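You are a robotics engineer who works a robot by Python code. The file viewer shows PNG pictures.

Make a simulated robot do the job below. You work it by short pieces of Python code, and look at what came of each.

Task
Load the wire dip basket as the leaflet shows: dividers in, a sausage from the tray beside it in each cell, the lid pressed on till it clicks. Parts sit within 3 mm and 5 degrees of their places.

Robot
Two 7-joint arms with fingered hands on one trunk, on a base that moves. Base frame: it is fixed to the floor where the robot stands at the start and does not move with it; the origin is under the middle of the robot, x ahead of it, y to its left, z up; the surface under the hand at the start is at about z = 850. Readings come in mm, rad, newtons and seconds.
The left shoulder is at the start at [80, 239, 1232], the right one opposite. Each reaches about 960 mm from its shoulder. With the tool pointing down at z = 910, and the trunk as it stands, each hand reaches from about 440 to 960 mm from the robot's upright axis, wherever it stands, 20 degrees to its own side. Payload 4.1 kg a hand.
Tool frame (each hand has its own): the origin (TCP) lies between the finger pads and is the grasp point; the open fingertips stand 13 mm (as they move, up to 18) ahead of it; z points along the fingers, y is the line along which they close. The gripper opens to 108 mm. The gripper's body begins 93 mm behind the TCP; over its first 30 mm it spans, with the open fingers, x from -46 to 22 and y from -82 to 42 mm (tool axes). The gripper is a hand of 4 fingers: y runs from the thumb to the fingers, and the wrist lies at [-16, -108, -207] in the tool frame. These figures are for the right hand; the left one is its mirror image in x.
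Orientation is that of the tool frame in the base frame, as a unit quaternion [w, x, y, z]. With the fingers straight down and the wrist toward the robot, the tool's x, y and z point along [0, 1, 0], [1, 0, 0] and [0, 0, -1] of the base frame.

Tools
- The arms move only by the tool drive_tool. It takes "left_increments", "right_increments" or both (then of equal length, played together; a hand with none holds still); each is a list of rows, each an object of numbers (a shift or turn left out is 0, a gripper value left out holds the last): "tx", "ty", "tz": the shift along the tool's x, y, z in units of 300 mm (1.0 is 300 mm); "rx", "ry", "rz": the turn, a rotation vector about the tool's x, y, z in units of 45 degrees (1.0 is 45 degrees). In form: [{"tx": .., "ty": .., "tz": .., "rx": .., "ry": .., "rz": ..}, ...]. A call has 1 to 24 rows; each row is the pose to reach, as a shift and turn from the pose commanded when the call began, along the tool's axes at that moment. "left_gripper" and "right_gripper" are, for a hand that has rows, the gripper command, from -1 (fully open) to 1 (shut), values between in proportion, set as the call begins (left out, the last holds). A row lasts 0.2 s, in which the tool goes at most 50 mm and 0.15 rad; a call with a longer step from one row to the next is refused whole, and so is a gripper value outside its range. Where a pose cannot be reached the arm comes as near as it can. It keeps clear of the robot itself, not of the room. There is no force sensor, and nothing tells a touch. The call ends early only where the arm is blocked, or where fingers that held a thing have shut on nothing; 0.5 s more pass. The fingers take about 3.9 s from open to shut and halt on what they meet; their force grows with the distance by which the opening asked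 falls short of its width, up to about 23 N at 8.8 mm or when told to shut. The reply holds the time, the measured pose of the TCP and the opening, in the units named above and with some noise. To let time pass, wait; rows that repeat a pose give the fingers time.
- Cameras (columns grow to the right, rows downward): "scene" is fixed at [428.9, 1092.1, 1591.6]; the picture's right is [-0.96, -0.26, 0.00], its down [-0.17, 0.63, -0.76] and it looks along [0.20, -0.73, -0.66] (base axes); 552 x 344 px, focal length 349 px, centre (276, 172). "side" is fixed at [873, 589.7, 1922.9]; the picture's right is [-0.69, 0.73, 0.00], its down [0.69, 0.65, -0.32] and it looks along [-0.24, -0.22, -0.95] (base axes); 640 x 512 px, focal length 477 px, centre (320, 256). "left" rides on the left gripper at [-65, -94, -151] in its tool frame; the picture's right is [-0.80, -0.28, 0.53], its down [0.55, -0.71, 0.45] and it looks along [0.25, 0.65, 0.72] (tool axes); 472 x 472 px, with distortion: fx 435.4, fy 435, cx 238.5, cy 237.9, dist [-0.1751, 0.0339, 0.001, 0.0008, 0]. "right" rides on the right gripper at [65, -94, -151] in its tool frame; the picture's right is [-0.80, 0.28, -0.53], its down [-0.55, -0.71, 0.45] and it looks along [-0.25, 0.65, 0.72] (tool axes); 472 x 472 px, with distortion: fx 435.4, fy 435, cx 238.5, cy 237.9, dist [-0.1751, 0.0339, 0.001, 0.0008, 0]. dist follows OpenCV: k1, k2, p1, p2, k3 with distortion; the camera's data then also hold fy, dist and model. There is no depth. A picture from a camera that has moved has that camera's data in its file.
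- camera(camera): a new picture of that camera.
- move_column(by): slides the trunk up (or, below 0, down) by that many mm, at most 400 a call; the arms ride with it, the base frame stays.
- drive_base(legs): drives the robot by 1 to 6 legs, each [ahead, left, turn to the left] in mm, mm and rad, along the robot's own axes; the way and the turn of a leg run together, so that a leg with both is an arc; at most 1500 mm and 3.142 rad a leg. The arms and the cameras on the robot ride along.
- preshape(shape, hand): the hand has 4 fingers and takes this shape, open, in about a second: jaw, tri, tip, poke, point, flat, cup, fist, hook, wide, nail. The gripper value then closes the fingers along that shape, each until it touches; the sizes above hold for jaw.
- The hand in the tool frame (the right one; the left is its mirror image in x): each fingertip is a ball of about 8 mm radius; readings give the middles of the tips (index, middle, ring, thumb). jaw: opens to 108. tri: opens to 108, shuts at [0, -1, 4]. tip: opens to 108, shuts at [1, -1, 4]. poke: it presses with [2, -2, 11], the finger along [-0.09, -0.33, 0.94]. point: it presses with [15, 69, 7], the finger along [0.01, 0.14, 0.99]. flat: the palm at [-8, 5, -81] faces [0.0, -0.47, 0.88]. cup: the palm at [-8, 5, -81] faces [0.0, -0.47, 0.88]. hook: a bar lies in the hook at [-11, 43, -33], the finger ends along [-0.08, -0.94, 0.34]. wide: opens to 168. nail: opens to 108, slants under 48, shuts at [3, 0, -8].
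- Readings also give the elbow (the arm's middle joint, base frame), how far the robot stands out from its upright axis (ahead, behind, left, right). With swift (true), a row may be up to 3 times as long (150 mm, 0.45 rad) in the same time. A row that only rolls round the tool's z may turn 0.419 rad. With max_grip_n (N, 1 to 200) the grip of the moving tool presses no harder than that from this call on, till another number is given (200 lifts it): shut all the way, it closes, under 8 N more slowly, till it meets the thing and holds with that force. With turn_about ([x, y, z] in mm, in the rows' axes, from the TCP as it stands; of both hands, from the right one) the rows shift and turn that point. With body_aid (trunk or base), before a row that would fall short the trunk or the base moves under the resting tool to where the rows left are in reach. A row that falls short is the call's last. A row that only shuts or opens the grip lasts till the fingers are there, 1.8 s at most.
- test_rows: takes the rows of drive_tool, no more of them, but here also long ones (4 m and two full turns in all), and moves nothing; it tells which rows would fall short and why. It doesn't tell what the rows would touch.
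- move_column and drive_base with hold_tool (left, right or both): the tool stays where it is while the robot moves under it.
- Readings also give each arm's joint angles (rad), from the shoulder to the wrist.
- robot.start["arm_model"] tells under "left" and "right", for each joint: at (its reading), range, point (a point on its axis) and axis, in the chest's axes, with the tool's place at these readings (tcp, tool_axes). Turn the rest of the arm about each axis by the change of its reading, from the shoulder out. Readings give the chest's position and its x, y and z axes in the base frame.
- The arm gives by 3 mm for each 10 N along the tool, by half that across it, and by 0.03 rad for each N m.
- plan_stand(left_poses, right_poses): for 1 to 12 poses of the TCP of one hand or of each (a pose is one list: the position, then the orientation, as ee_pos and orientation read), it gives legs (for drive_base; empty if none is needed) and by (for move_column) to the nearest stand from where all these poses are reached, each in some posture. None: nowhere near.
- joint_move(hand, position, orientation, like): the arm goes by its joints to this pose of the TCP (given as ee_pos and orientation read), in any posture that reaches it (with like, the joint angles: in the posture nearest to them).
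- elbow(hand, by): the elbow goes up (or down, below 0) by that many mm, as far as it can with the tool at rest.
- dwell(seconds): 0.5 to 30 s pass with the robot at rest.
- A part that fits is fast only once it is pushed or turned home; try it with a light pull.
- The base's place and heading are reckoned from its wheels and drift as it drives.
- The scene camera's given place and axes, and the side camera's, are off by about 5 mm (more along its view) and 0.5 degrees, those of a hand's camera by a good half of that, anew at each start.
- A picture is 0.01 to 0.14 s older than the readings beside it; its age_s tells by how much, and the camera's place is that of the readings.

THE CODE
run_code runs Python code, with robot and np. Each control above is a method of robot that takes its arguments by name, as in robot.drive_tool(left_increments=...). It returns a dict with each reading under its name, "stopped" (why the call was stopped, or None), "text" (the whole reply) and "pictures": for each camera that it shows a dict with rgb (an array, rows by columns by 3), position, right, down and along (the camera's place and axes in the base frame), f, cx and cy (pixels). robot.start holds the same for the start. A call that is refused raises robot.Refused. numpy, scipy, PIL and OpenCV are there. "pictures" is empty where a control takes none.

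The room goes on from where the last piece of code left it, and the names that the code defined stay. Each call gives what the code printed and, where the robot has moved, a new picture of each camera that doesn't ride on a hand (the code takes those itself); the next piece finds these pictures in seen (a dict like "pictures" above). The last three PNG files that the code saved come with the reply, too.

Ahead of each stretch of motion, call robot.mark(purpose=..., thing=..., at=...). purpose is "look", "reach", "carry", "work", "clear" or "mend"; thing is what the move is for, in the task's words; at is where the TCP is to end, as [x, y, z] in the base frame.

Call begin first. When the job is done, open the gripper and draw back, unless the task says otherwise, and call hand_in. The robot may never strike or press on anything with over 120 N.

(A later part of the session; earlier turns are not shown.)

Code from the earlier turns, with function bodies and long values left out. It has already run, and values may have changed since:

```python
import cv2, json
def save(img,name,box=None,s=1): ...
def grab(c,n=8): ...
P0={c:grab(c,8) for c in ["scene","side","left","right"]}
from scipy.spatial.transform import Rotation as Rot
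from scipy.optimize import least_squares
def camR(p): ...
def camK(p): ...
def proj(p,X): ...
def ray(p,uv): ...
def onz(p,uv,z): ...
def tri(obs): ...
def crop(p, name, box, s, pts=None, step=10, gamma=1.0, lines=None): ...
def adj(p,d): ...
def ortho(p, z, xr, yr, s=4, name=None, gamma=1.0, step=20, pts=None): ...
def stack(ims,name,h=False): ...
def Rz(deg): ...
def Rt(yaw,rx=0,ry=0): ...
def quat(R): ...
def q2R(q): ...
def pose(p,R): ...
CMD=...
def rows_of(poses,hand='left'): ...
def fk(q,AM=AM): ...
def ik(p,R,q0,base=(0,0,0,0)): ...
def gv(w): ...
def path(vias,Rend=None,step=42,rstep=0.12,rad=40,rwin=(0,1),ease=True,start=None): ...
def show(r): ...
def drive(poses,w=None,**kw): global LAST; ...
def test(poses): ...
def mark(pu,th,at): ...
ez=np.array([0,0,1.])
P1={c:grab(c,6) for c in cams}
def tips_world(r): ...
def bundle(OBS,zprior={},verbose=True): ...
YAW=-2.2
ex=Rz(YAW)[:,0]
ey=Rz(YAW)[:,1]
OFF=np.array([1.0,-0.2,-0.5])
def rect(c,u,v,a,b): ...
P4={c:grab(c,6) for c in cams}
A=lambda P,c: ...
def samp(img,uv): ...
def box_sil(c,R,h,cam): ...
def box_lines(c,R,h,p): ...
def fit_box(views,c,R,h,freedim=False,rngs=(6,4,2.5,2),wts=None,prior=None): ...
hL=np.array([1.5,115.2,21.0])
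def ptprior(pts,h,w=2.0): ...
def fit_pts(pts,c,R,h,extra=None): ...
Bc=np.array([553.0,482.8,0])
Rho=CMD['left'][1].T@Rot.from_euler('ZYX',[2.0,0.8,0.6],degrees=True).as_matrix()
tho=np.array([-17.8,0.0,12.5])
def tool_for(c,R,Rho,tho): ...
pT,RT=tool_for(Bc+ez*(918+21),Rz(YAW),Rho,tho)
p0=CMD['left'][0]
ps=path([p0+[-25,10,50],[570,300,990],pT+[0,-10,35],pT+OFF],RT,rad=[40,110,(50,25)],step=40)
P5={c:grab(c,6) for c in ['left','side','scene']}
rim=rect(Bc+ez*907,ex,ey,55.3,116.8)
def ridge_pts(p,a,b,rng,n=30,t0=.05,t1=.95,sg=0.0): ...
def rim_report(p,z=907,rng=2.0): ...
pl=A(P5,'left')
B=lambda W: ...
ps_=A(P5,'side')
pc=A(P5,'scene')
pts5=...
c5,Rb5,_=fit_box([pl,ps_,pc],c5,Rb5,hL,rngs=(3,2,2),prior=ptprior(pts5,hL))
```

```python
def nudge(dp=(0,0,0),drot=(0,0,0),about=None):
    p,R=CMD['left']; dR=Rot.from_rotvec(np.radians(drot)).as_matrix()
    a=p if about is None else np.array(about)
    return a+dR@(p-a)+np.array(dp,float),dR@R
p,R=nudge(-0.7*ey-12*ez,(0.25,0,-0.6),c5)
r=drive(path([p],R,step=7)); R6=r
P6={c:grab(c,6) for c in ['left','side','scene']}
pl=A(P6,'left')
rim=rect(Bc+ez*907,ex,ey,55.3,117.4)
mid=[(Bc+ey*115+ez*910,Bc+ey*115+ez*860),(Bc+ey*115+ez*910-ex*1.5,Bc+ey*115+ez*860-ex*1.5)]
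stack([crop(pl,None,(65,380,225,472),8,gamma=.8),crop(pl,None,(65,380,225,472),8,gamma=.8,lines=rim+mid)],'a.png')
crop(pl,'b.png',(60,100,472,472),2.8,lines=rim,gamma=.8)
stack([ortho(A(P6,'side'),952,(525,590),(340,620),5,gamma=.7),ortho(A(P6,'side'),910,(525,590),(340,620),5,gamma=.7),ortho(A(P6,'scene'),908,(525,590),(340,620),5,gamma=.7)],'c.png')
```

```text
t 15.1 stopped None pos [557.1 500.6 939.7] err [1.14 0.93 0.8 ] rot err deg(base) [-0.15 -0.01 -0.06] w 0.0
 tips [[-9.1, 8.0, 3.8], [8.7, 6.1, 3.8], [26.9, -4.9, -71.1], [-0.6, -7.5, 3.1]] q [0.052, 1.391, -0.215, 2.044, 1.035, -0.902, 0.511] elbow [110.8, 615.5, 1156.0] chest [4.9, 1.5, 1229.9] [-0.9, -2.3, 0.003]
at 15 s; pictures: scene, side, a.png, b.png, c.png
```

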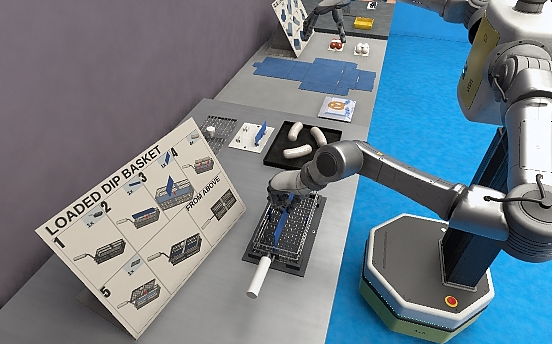

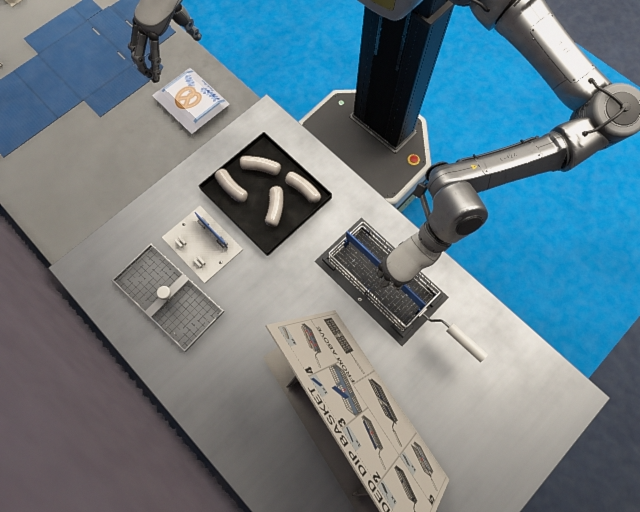

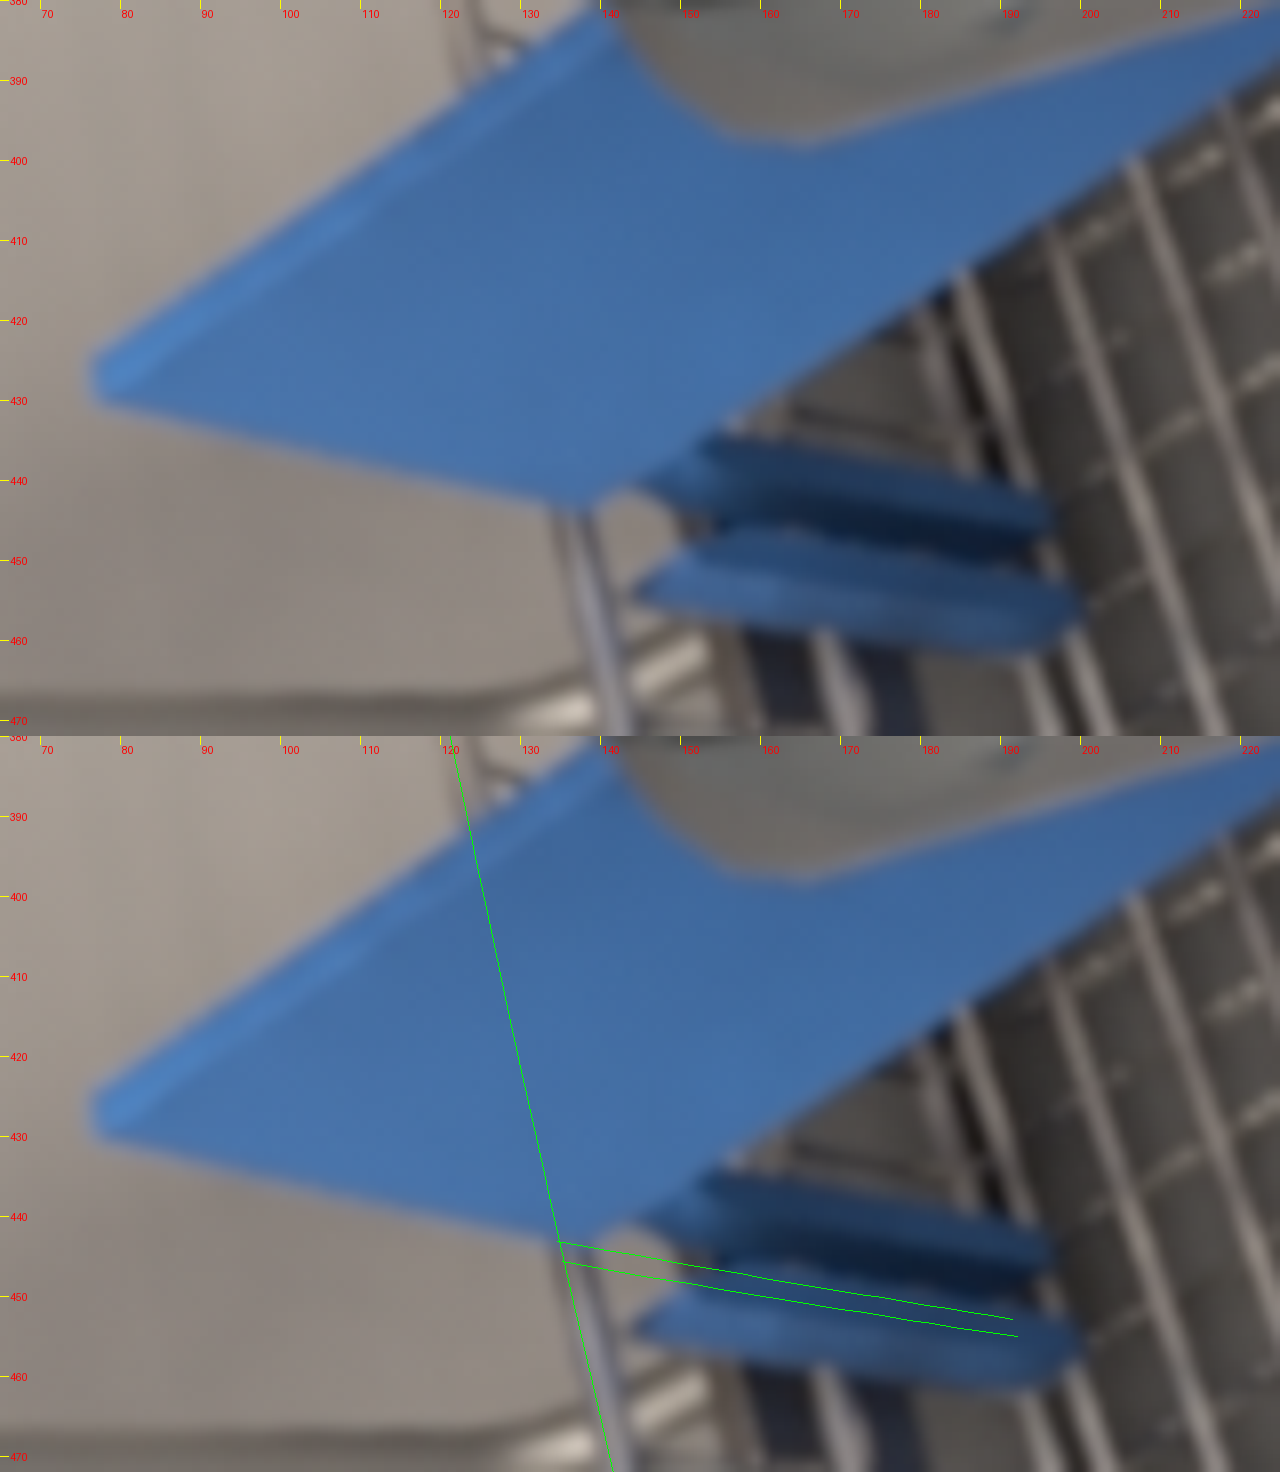

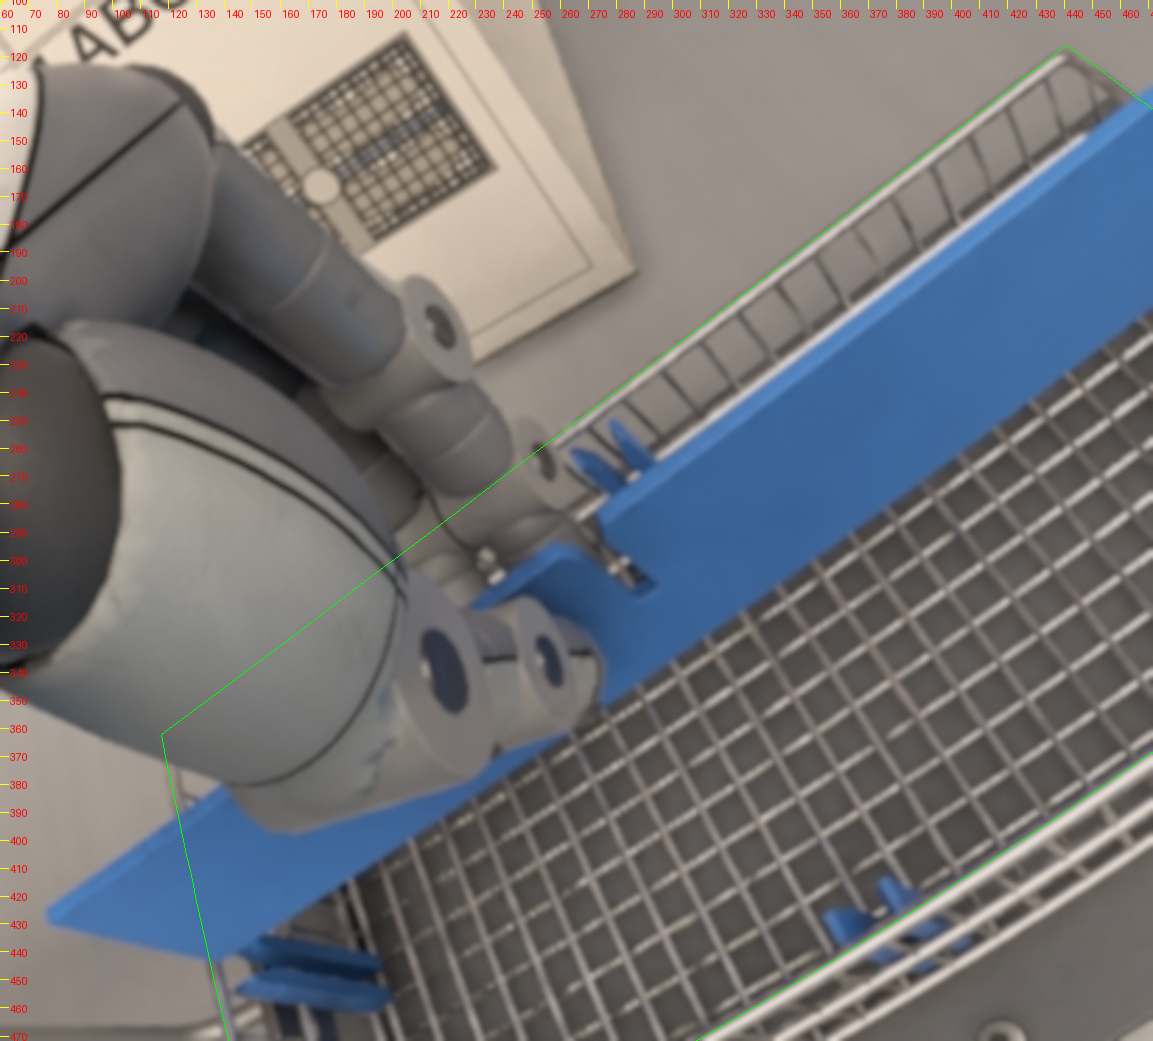

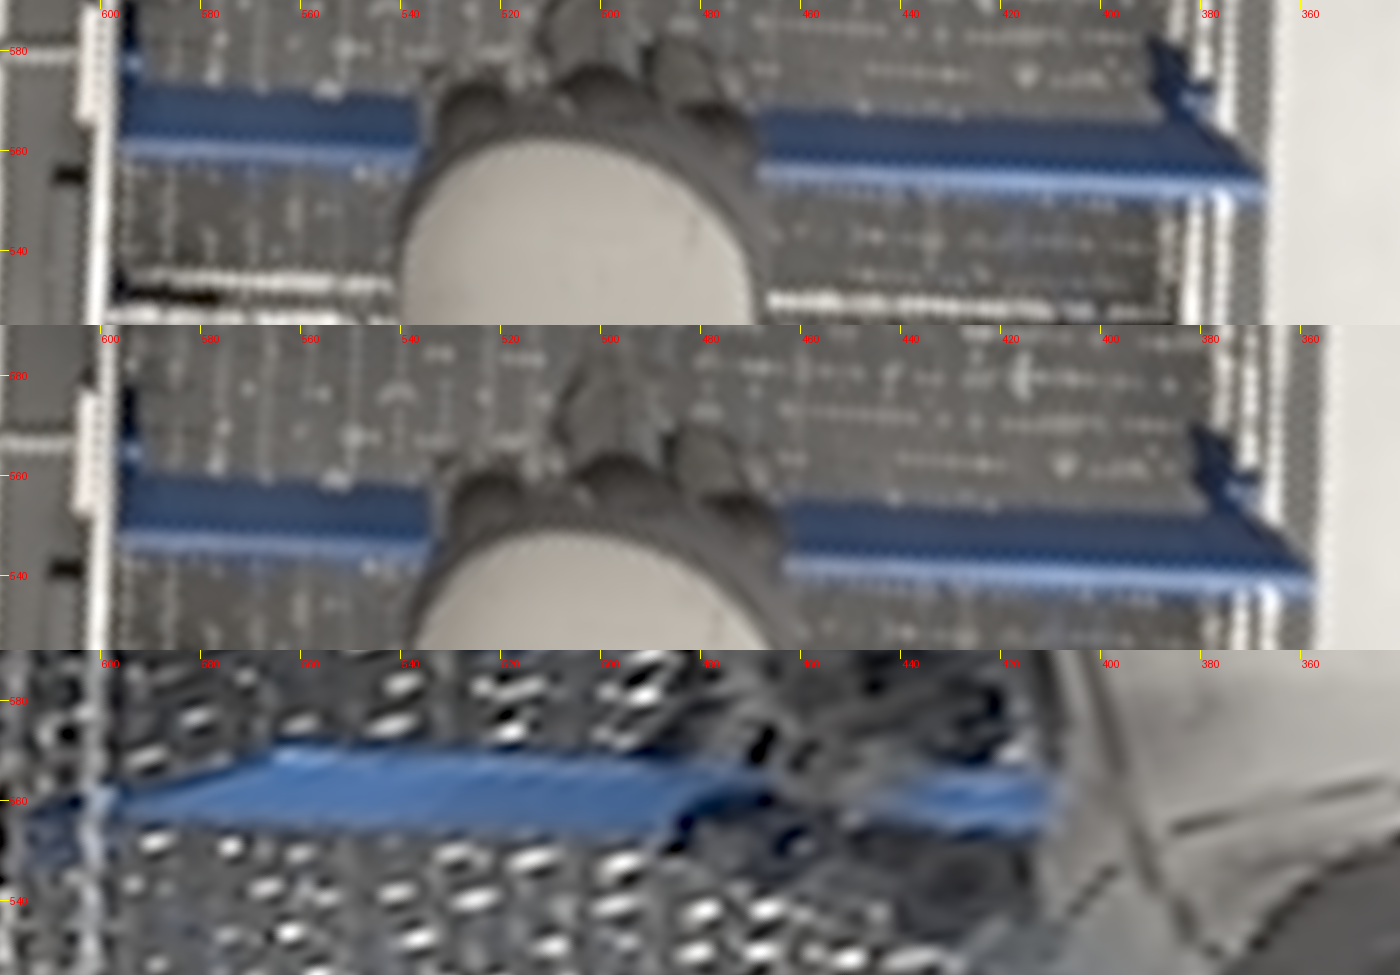

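```python
p,R=nudge(-1.4*ex,(0,-1.0,-0.15),Bc+ez*910)
r=drive([(p-2*ez,R),(p-5*ez,R),(p-9*ez,R),(p-13*ez,R),(p-17*ez,R)]); R7=r
P7={c:grab(c,6) for c in ['left','side','scene']}
pl=A(P7,'left')
crop(pl,'a.png',(65,380,225,472),8,gamma=.8)
crop(pl,'b.png',(60,100,472,472),2.8,lines=rim,gamma=.8)
stack([ortho(A(P7,'side'),935,(525,590),(340,620),5,gamma=.7),ortho(A(P7,'scene'),935,(525,590),(340,620),5,gamma=.7)],'c.png')
```

```text
t 16.6 stopped None pos [554.1 498.7 923.2] err [ 0.   -1.01  1.25] rot err deg(base) [-0.21  0.02  0.09] w 0.0
 tips [[-8.8, 6.6, 4.1], [8.7, 6.1, 3.8], [26.9, -4.9, -71.1], [-0.6, -7.5, 3.1]] q [0.023, 1.36, -0.222, 2.046, 0.974, -0.876, 0.522] elbow [107.2, 609.4, 1144.6] chest [4.7, 1.5, 1229.9] [-0.9, -2.3, 0.003]
at 17 s; pictures: scene, side, a.png, b.png, c.png
```

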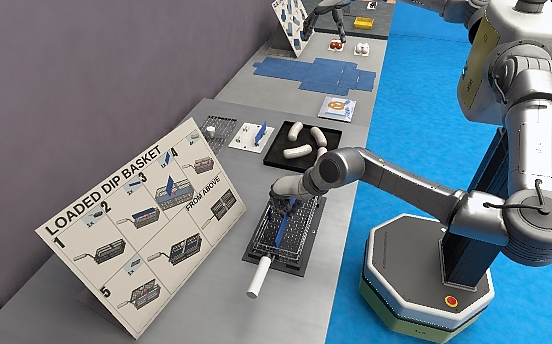

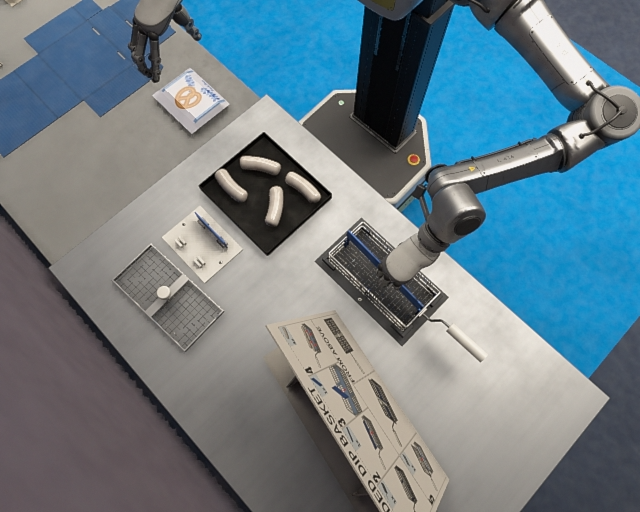

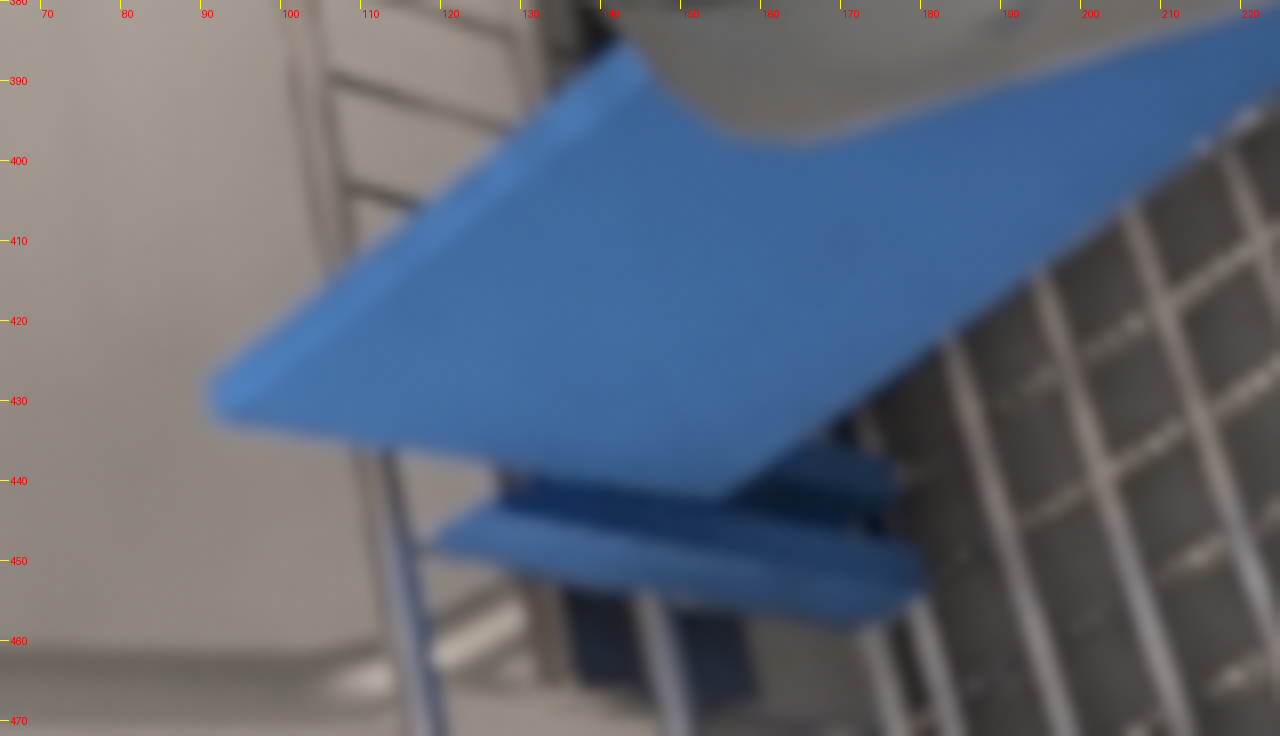

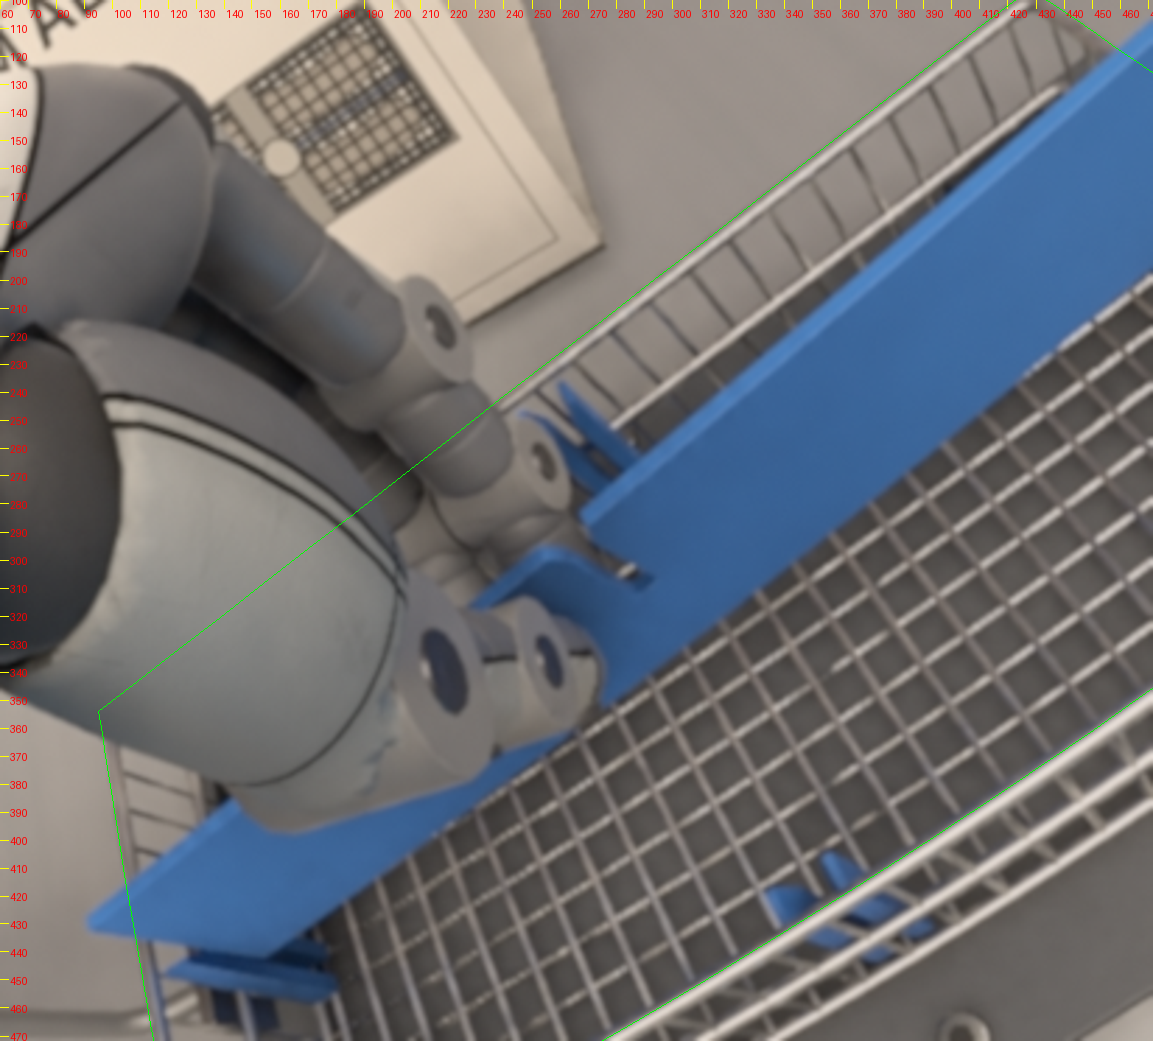

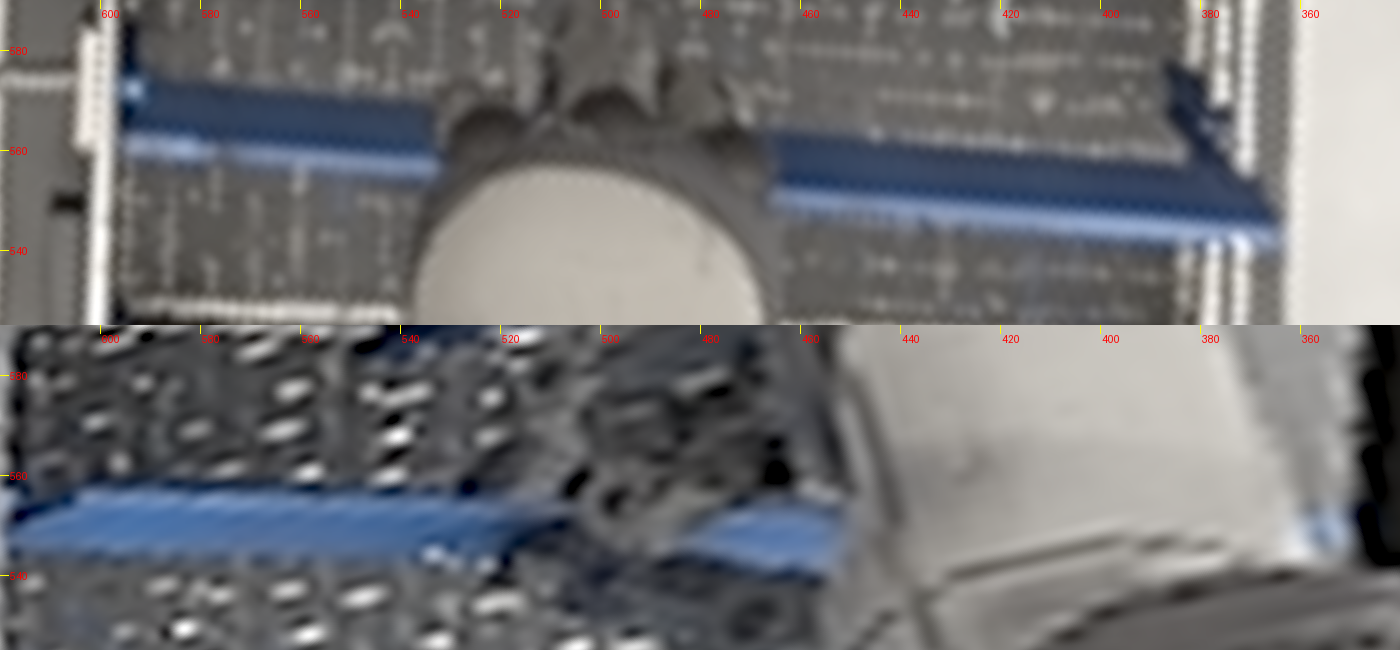

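```python
ps_=A(P7,'side');pc=A(P7,'scene')
for nm,p,rg in [('side',ps_,1.6),('L7',pl,7)]:
    print(nm);rim_report(p,907,rg)
for uv in [(246.5,247.5),(260.5,236.5),(333.5,418.5),(355,405.5)]: print(uv,B(onz(pl,uv,904)))
pts7=[(ps_,(0,-1,1),proj(ps_,[543,364,935])[0]),(ps_,(0,1,1),proj(ps_,[561,597.5,935])[0]),(pl,(-1,1,1),(92,433)),(pl,(1,1,1),(90.3,428)),(pl,(-1,0,0),(291,308.5))]
c7,Rb7=fit_pts(pts7,Bc+ez*915,Rz(YAW),hL)
c7,Rb7,_=fit_box([pl,ps_,pc],c7,Rb7,hL,rngs=(4,3,2,2),prior=ptprior(pts7,hL))
print('bottom ends',B(c7+Rb7@(hL*[0,1,-1])),B(c7+Rb7@(hL*[0,-1,-1])),'top',B(c7+Rb7@(hL*[0,1,1])),B(c7+Rb7@(hL*[0,-1,1])))
crop(pl,'a.png',(60,80,472,472),2.8,lines=box_lines(c7,Rb7,hL,pl),gamma=.8)
stack([crop(A(P4,'side'),None,(322,215,372,265),10,gamma=.7),crop(A(P6,'side'),None,(322,215,372,265),10,gamma=.7),crop(ps_,None,(322,215,372,265),10,gamma=.7)],'c.png',True)
```

```text
side
   -y 24 median -117.99 at0 -118.02 slope deg 0.06 span -50.0 50.0
   far 30 median 55.85 at0 55.86 slope deg -0.06 span -105.0 105.0
   +y 25 median 116.8 at0 116.85 slope deg 0.2 span -50.0 50.0
   near 20 median -54.96 at0 -55.01 slope deg -0.09 span -105.0 105.0
L7
   far 16 median 53.3 at0 53.4 slope deg 0.1 span -105.0 3.0
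   near 11 median -56.27 at0 -56.26 slope deg 0.05 span -47.0 25.0
(246.5, 247.5) [ 51.86   4.3  904.  ]
(260.5, 236.5) [ 51.98  -5.25 904.  ]
(333.5, 418.5) [-48.25   5.22 904.  ]
(355, 405.5) [-48.46  -4.73 904.  ]
c [553.15 479.69 913.25] zyx [-2.51 -2.91 -5.84] res [ 0.3  0.3 -0.7 -0.1 -0.4  0.3  0.3 -0.2  0.  -0. ]
n [75, 67, 60] medres 0.3 c [551.34 479.39 915.07] zyx [-3.04  0.35 -6.51] dims [  3.  230.4  42. ]
bottom ends [ -0.1  108.6  881.14] [  -3.28 -120.29  907.26] top [  0.22 113.36 922.87] [  -2.96 -115.53  948.99]
at 17 s; pictures: a.png, c.png
```

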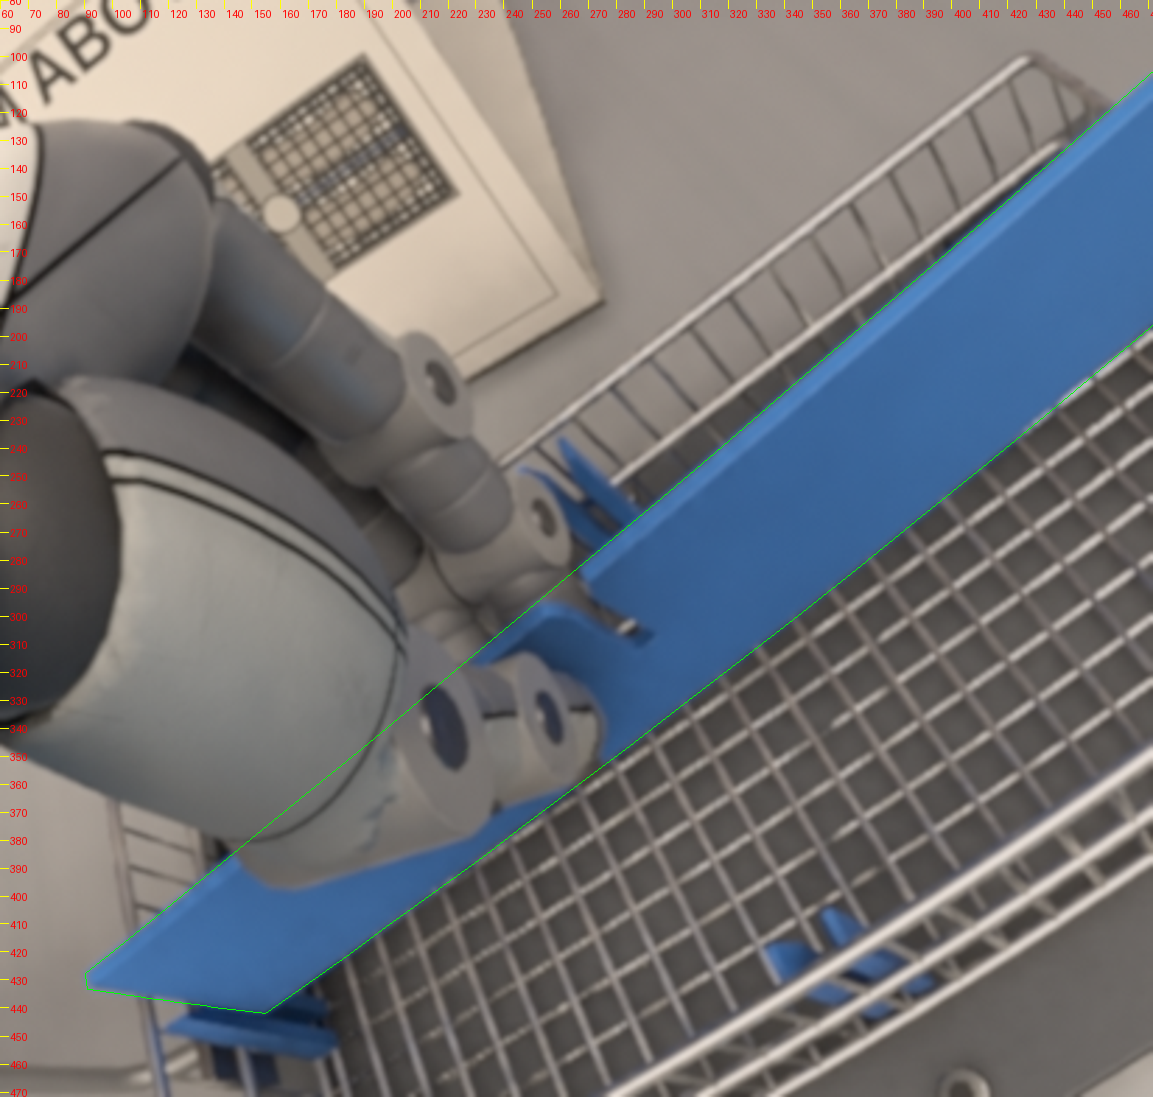

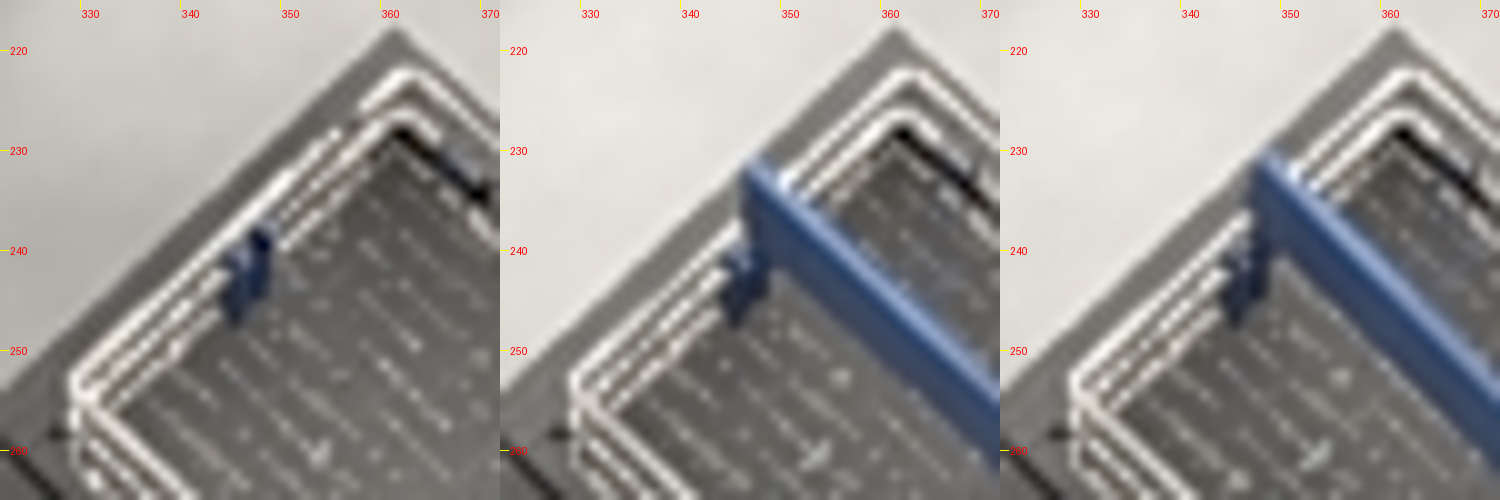

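```python
mark('mend','long divider',Bc+ey*19+ez*892)
corner=c7+Rb7@(hL*[0,-1,-1])
p1,R1_=nudge(1.5*ez+1.5*ey,ex*2.0,corner)
p,R=nudge(5.2*ey+2.0*ez+0.9*ex,ex*4.0+ez*0.15,corner)
r=drive([(p1,R1_),((p+p1)/2,R1_@Rot.from_rotvec(Rot.from_matrix(R1_.T@R).as_rotvec()/2).as_matrix()),(p,R)]); R8=r
P8={c:grab(c,6) for c in ['left','side','scene']}
def carry_pose(c,R,pa,pb):
    Ra,Rb=camR(pa),camR(pb); M=Rb.T@Ra
    return M@(c-pa['position'])+pb['position'],M@R
def div_report(P,Pprev,c,R,h,z):
    pl=A(P,'left');ps_=A(P,'side');pc=A(P,'scene')
    for nm,p,rg in [('side',ps_,1.6),('L',pl,7)]:
        print(nm);rim_report(p,907,rg)
    c,R=carry_pose(c,R,A(Pprev,'left'),pl)
    print('rigid',B(c+R@(h*[0,1,-1])),B(c+R@(h*[0,-1,-1])))
    c,R,_=fit_box([pl,ps_,pc],c,R,h,rngs=(8,5,3,2,2))
    print('bottom ends',B(c+R@(h*[0,1,-1])),B(c+R@(h*[0,-1,-1])),'top',B(c+R@(h*[0,1,1])),B(c+R@(h*[0,-1,1])))
    return c,R
c8,Rb8=div_report(P8,P7,c7,Rb7,hL,945)
pl=A(P8,'left')
crop(pl,'a.png',(60,80,472,472),2.8,lines=box_lines(c8,Rb8,hL,pl)+rim,gamma=.8)
stack([ortho(A(P8,'side'),951,(525,590),(340,620),5,gamma=.7),ortho(A(P6,'side'),951,(525,590),(340,620),5,gamma=.7),ortho(A(P8,'scene'),945,(525,590),(340,620),5,gamma=.7)],'c.png')
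```

```text
t 17.7 stopped None pos [554.9 502.2 935.8] err [ 0.11 -1.34  2.31] rot err deg(base) [ 0.09 -0.01  0.01] w 0.0
 tips [[-8.8, 7.6, 3.5], [8.7, 6.1, 3.8], [26.9, -4.9, -71.1], [-0.6, -7.5, 3.1]] q [0.042, 1.375, -0.234, 2.072, 0.915, -0.927, 0.546] elbow [108.7, 611.3, 1150.3] chest [4.8, 1.4, 1229.9] [-0.9, -2.3, 0.003]
side
   -y 28 median -117.23 at0 -117.23 slope deg 0.05 span -50.0 50.0
   far 30 median 55.84 at0 55.83 slope deg -0.07 span -105.0 105.0
   +y 25 median 117.48 at0 117.51 slope deg 0.0 span -50.0 50.0
   near 20 median -54.97 at0 -55.01 slope deg -0.07 span -105.0 105.0
L
   far 16 median 54.47 at0 54.63 slope deg 0.13 span -105.0 4.0
   near 10 median -55.79 at0 -55.76 slope deg 0.1 span -40.0 25.0
rigid [  0.52 115.42 899.81] [  -2.73 -114.76  909.46]
n [75, 69, 69] medres 0.16 c [552.05 483.02 925.03] zyx [-2.15  0.04  1.23] dims [  3.  230.4  42. ]
bottom ends [ -1.06 115.81 906.52] [  -0.88 -114.54  901.56] top [ -1.03 114.9  948.51] [  -0.85 -115.44  943.55]
at 18 s; pictures: scene, side, a.png, c.png
```

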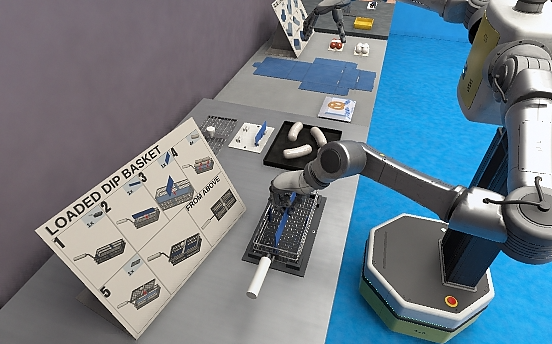

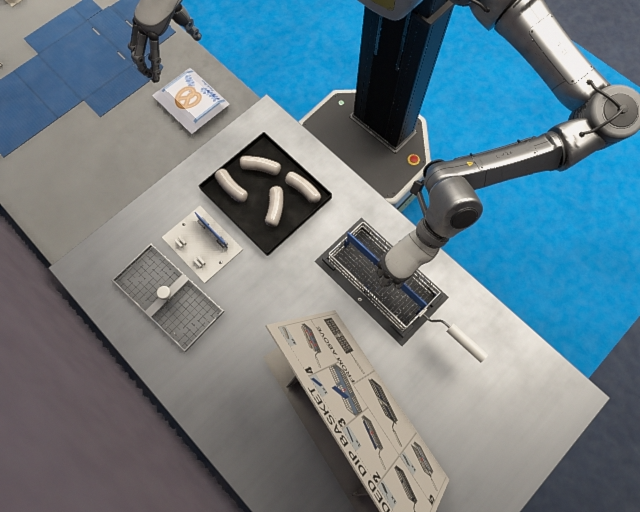

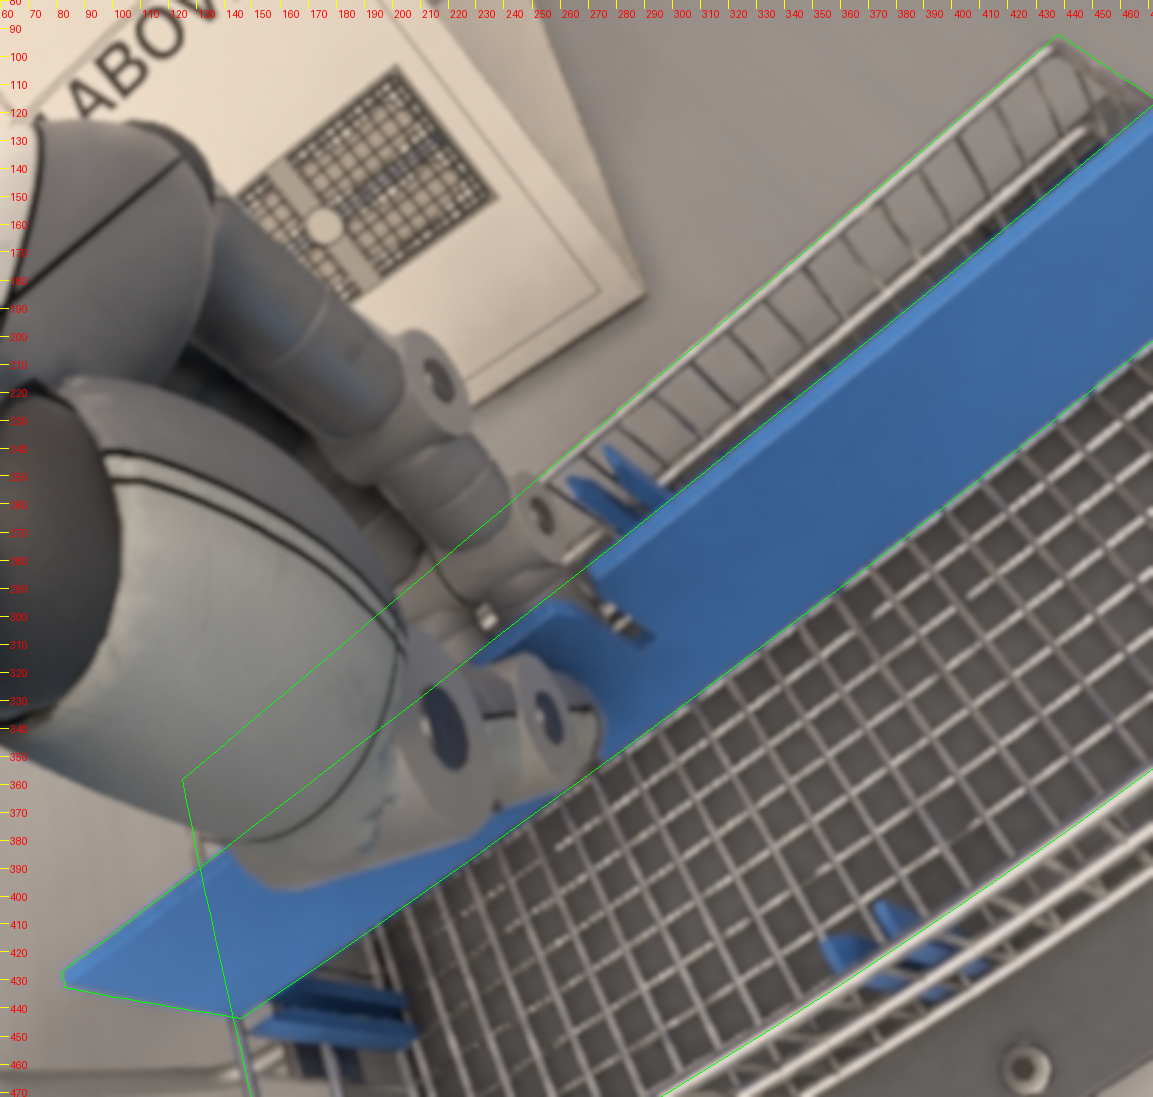

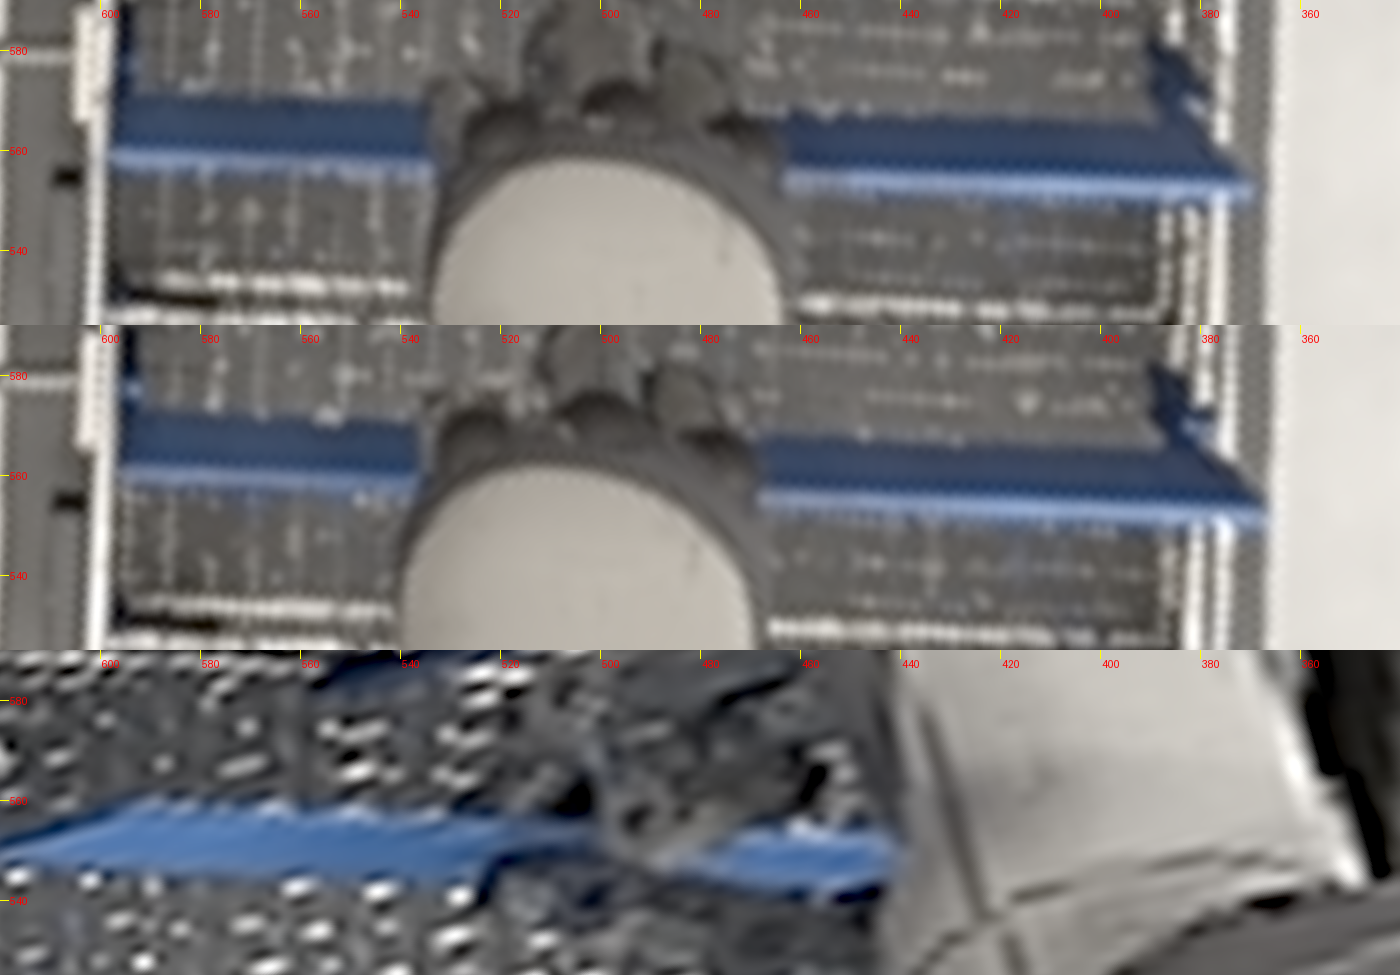

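```python
p,R=nudge(-1.0*ey+0.5*ex)
p2,R2_=nudge(-1.0*ey+0.5*ex,-0.8*ex,Bc+ez*905)
r=drive([(p-0.5*ez,R),(p-2*ez,R),(p-5*ez,R),(p2-9*ez,R2_),(p2-14*ez,R2_)]); R9=r
P9={c:grab(c,6) for c in ['left','side','scene']}
c9,Rb9=div_report(P9,P8,c8,Rb8,hL,945)
pl=A(P9,'left')
crop(pl,'a.png',(60,80,472,472),2.8,lines=box_lines(c9,Rb9,hL,pl)+rim,gamma=.8)
stack([ortho(A(P9,'side'),932,(525,590),(340,620),5,gamma=.7),ortho(A(P9,'scene'),932,(525,590),(340,620),5,gamma=.7)],'c.png')
```

```text
t 19.2 stopped None pos [555.  502.2 920.6] err [-0.27 -0.72  1.41] rot err deg(base) [ 0.    0.09 -0.  ] w 0.0
 tips [[-8.8, 7.6, 3.5], [8.7, 6.1, 3.8], [26.9, -4.9, -71.1], [-0.6, -7.5, 3.1]] q [0.035, 1.351, -0.246, 2.051, 0.902, -0.904, 0.534] elbow [110.8, 612.1, 1142.0] chest [4.7, 1.0, 1229.9] [-0.9, -2.3, 0.003]
side
   -y 30 median -116.54 at0 -116.55 slope deg 0.16 span -50.0 50.0
   far 30 median 55.88 at0 55.9 slope deg -0.07 span -105.0 105.0
   +y 24 median 118.24 at0 118.34 slope deg 0.29 span -50.0 50.0
   near 21 median -54.92 at0 -54.96 slope deg -0.08 span -105.0 105.0
L
   far 17 median 53.23 at0 53.38 slope deg 0.18 span -105.0 11.0
   near 11 median -56.3 at0 -56.3 slope deg 0.13 span -40.0 32.0
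rigid [ -0.66 115.85 890.3 ] [  -0.81 -114.55  888.4 ]
n [74, 69, 66] medres 0.2 c [552.22 483.46 909.38] zyx [-2.27  0.14  3.72] dims [  3.  230.4  42. ]
bottom ends [ -0.69 116.95 895.9 ] [  -1.01 -112.96  880.95] top [ -0.6  114.23 937.81] [  -0.91 -115.69  922.86]
at 19 s; pictures: scene, side, a.png, c.png
```

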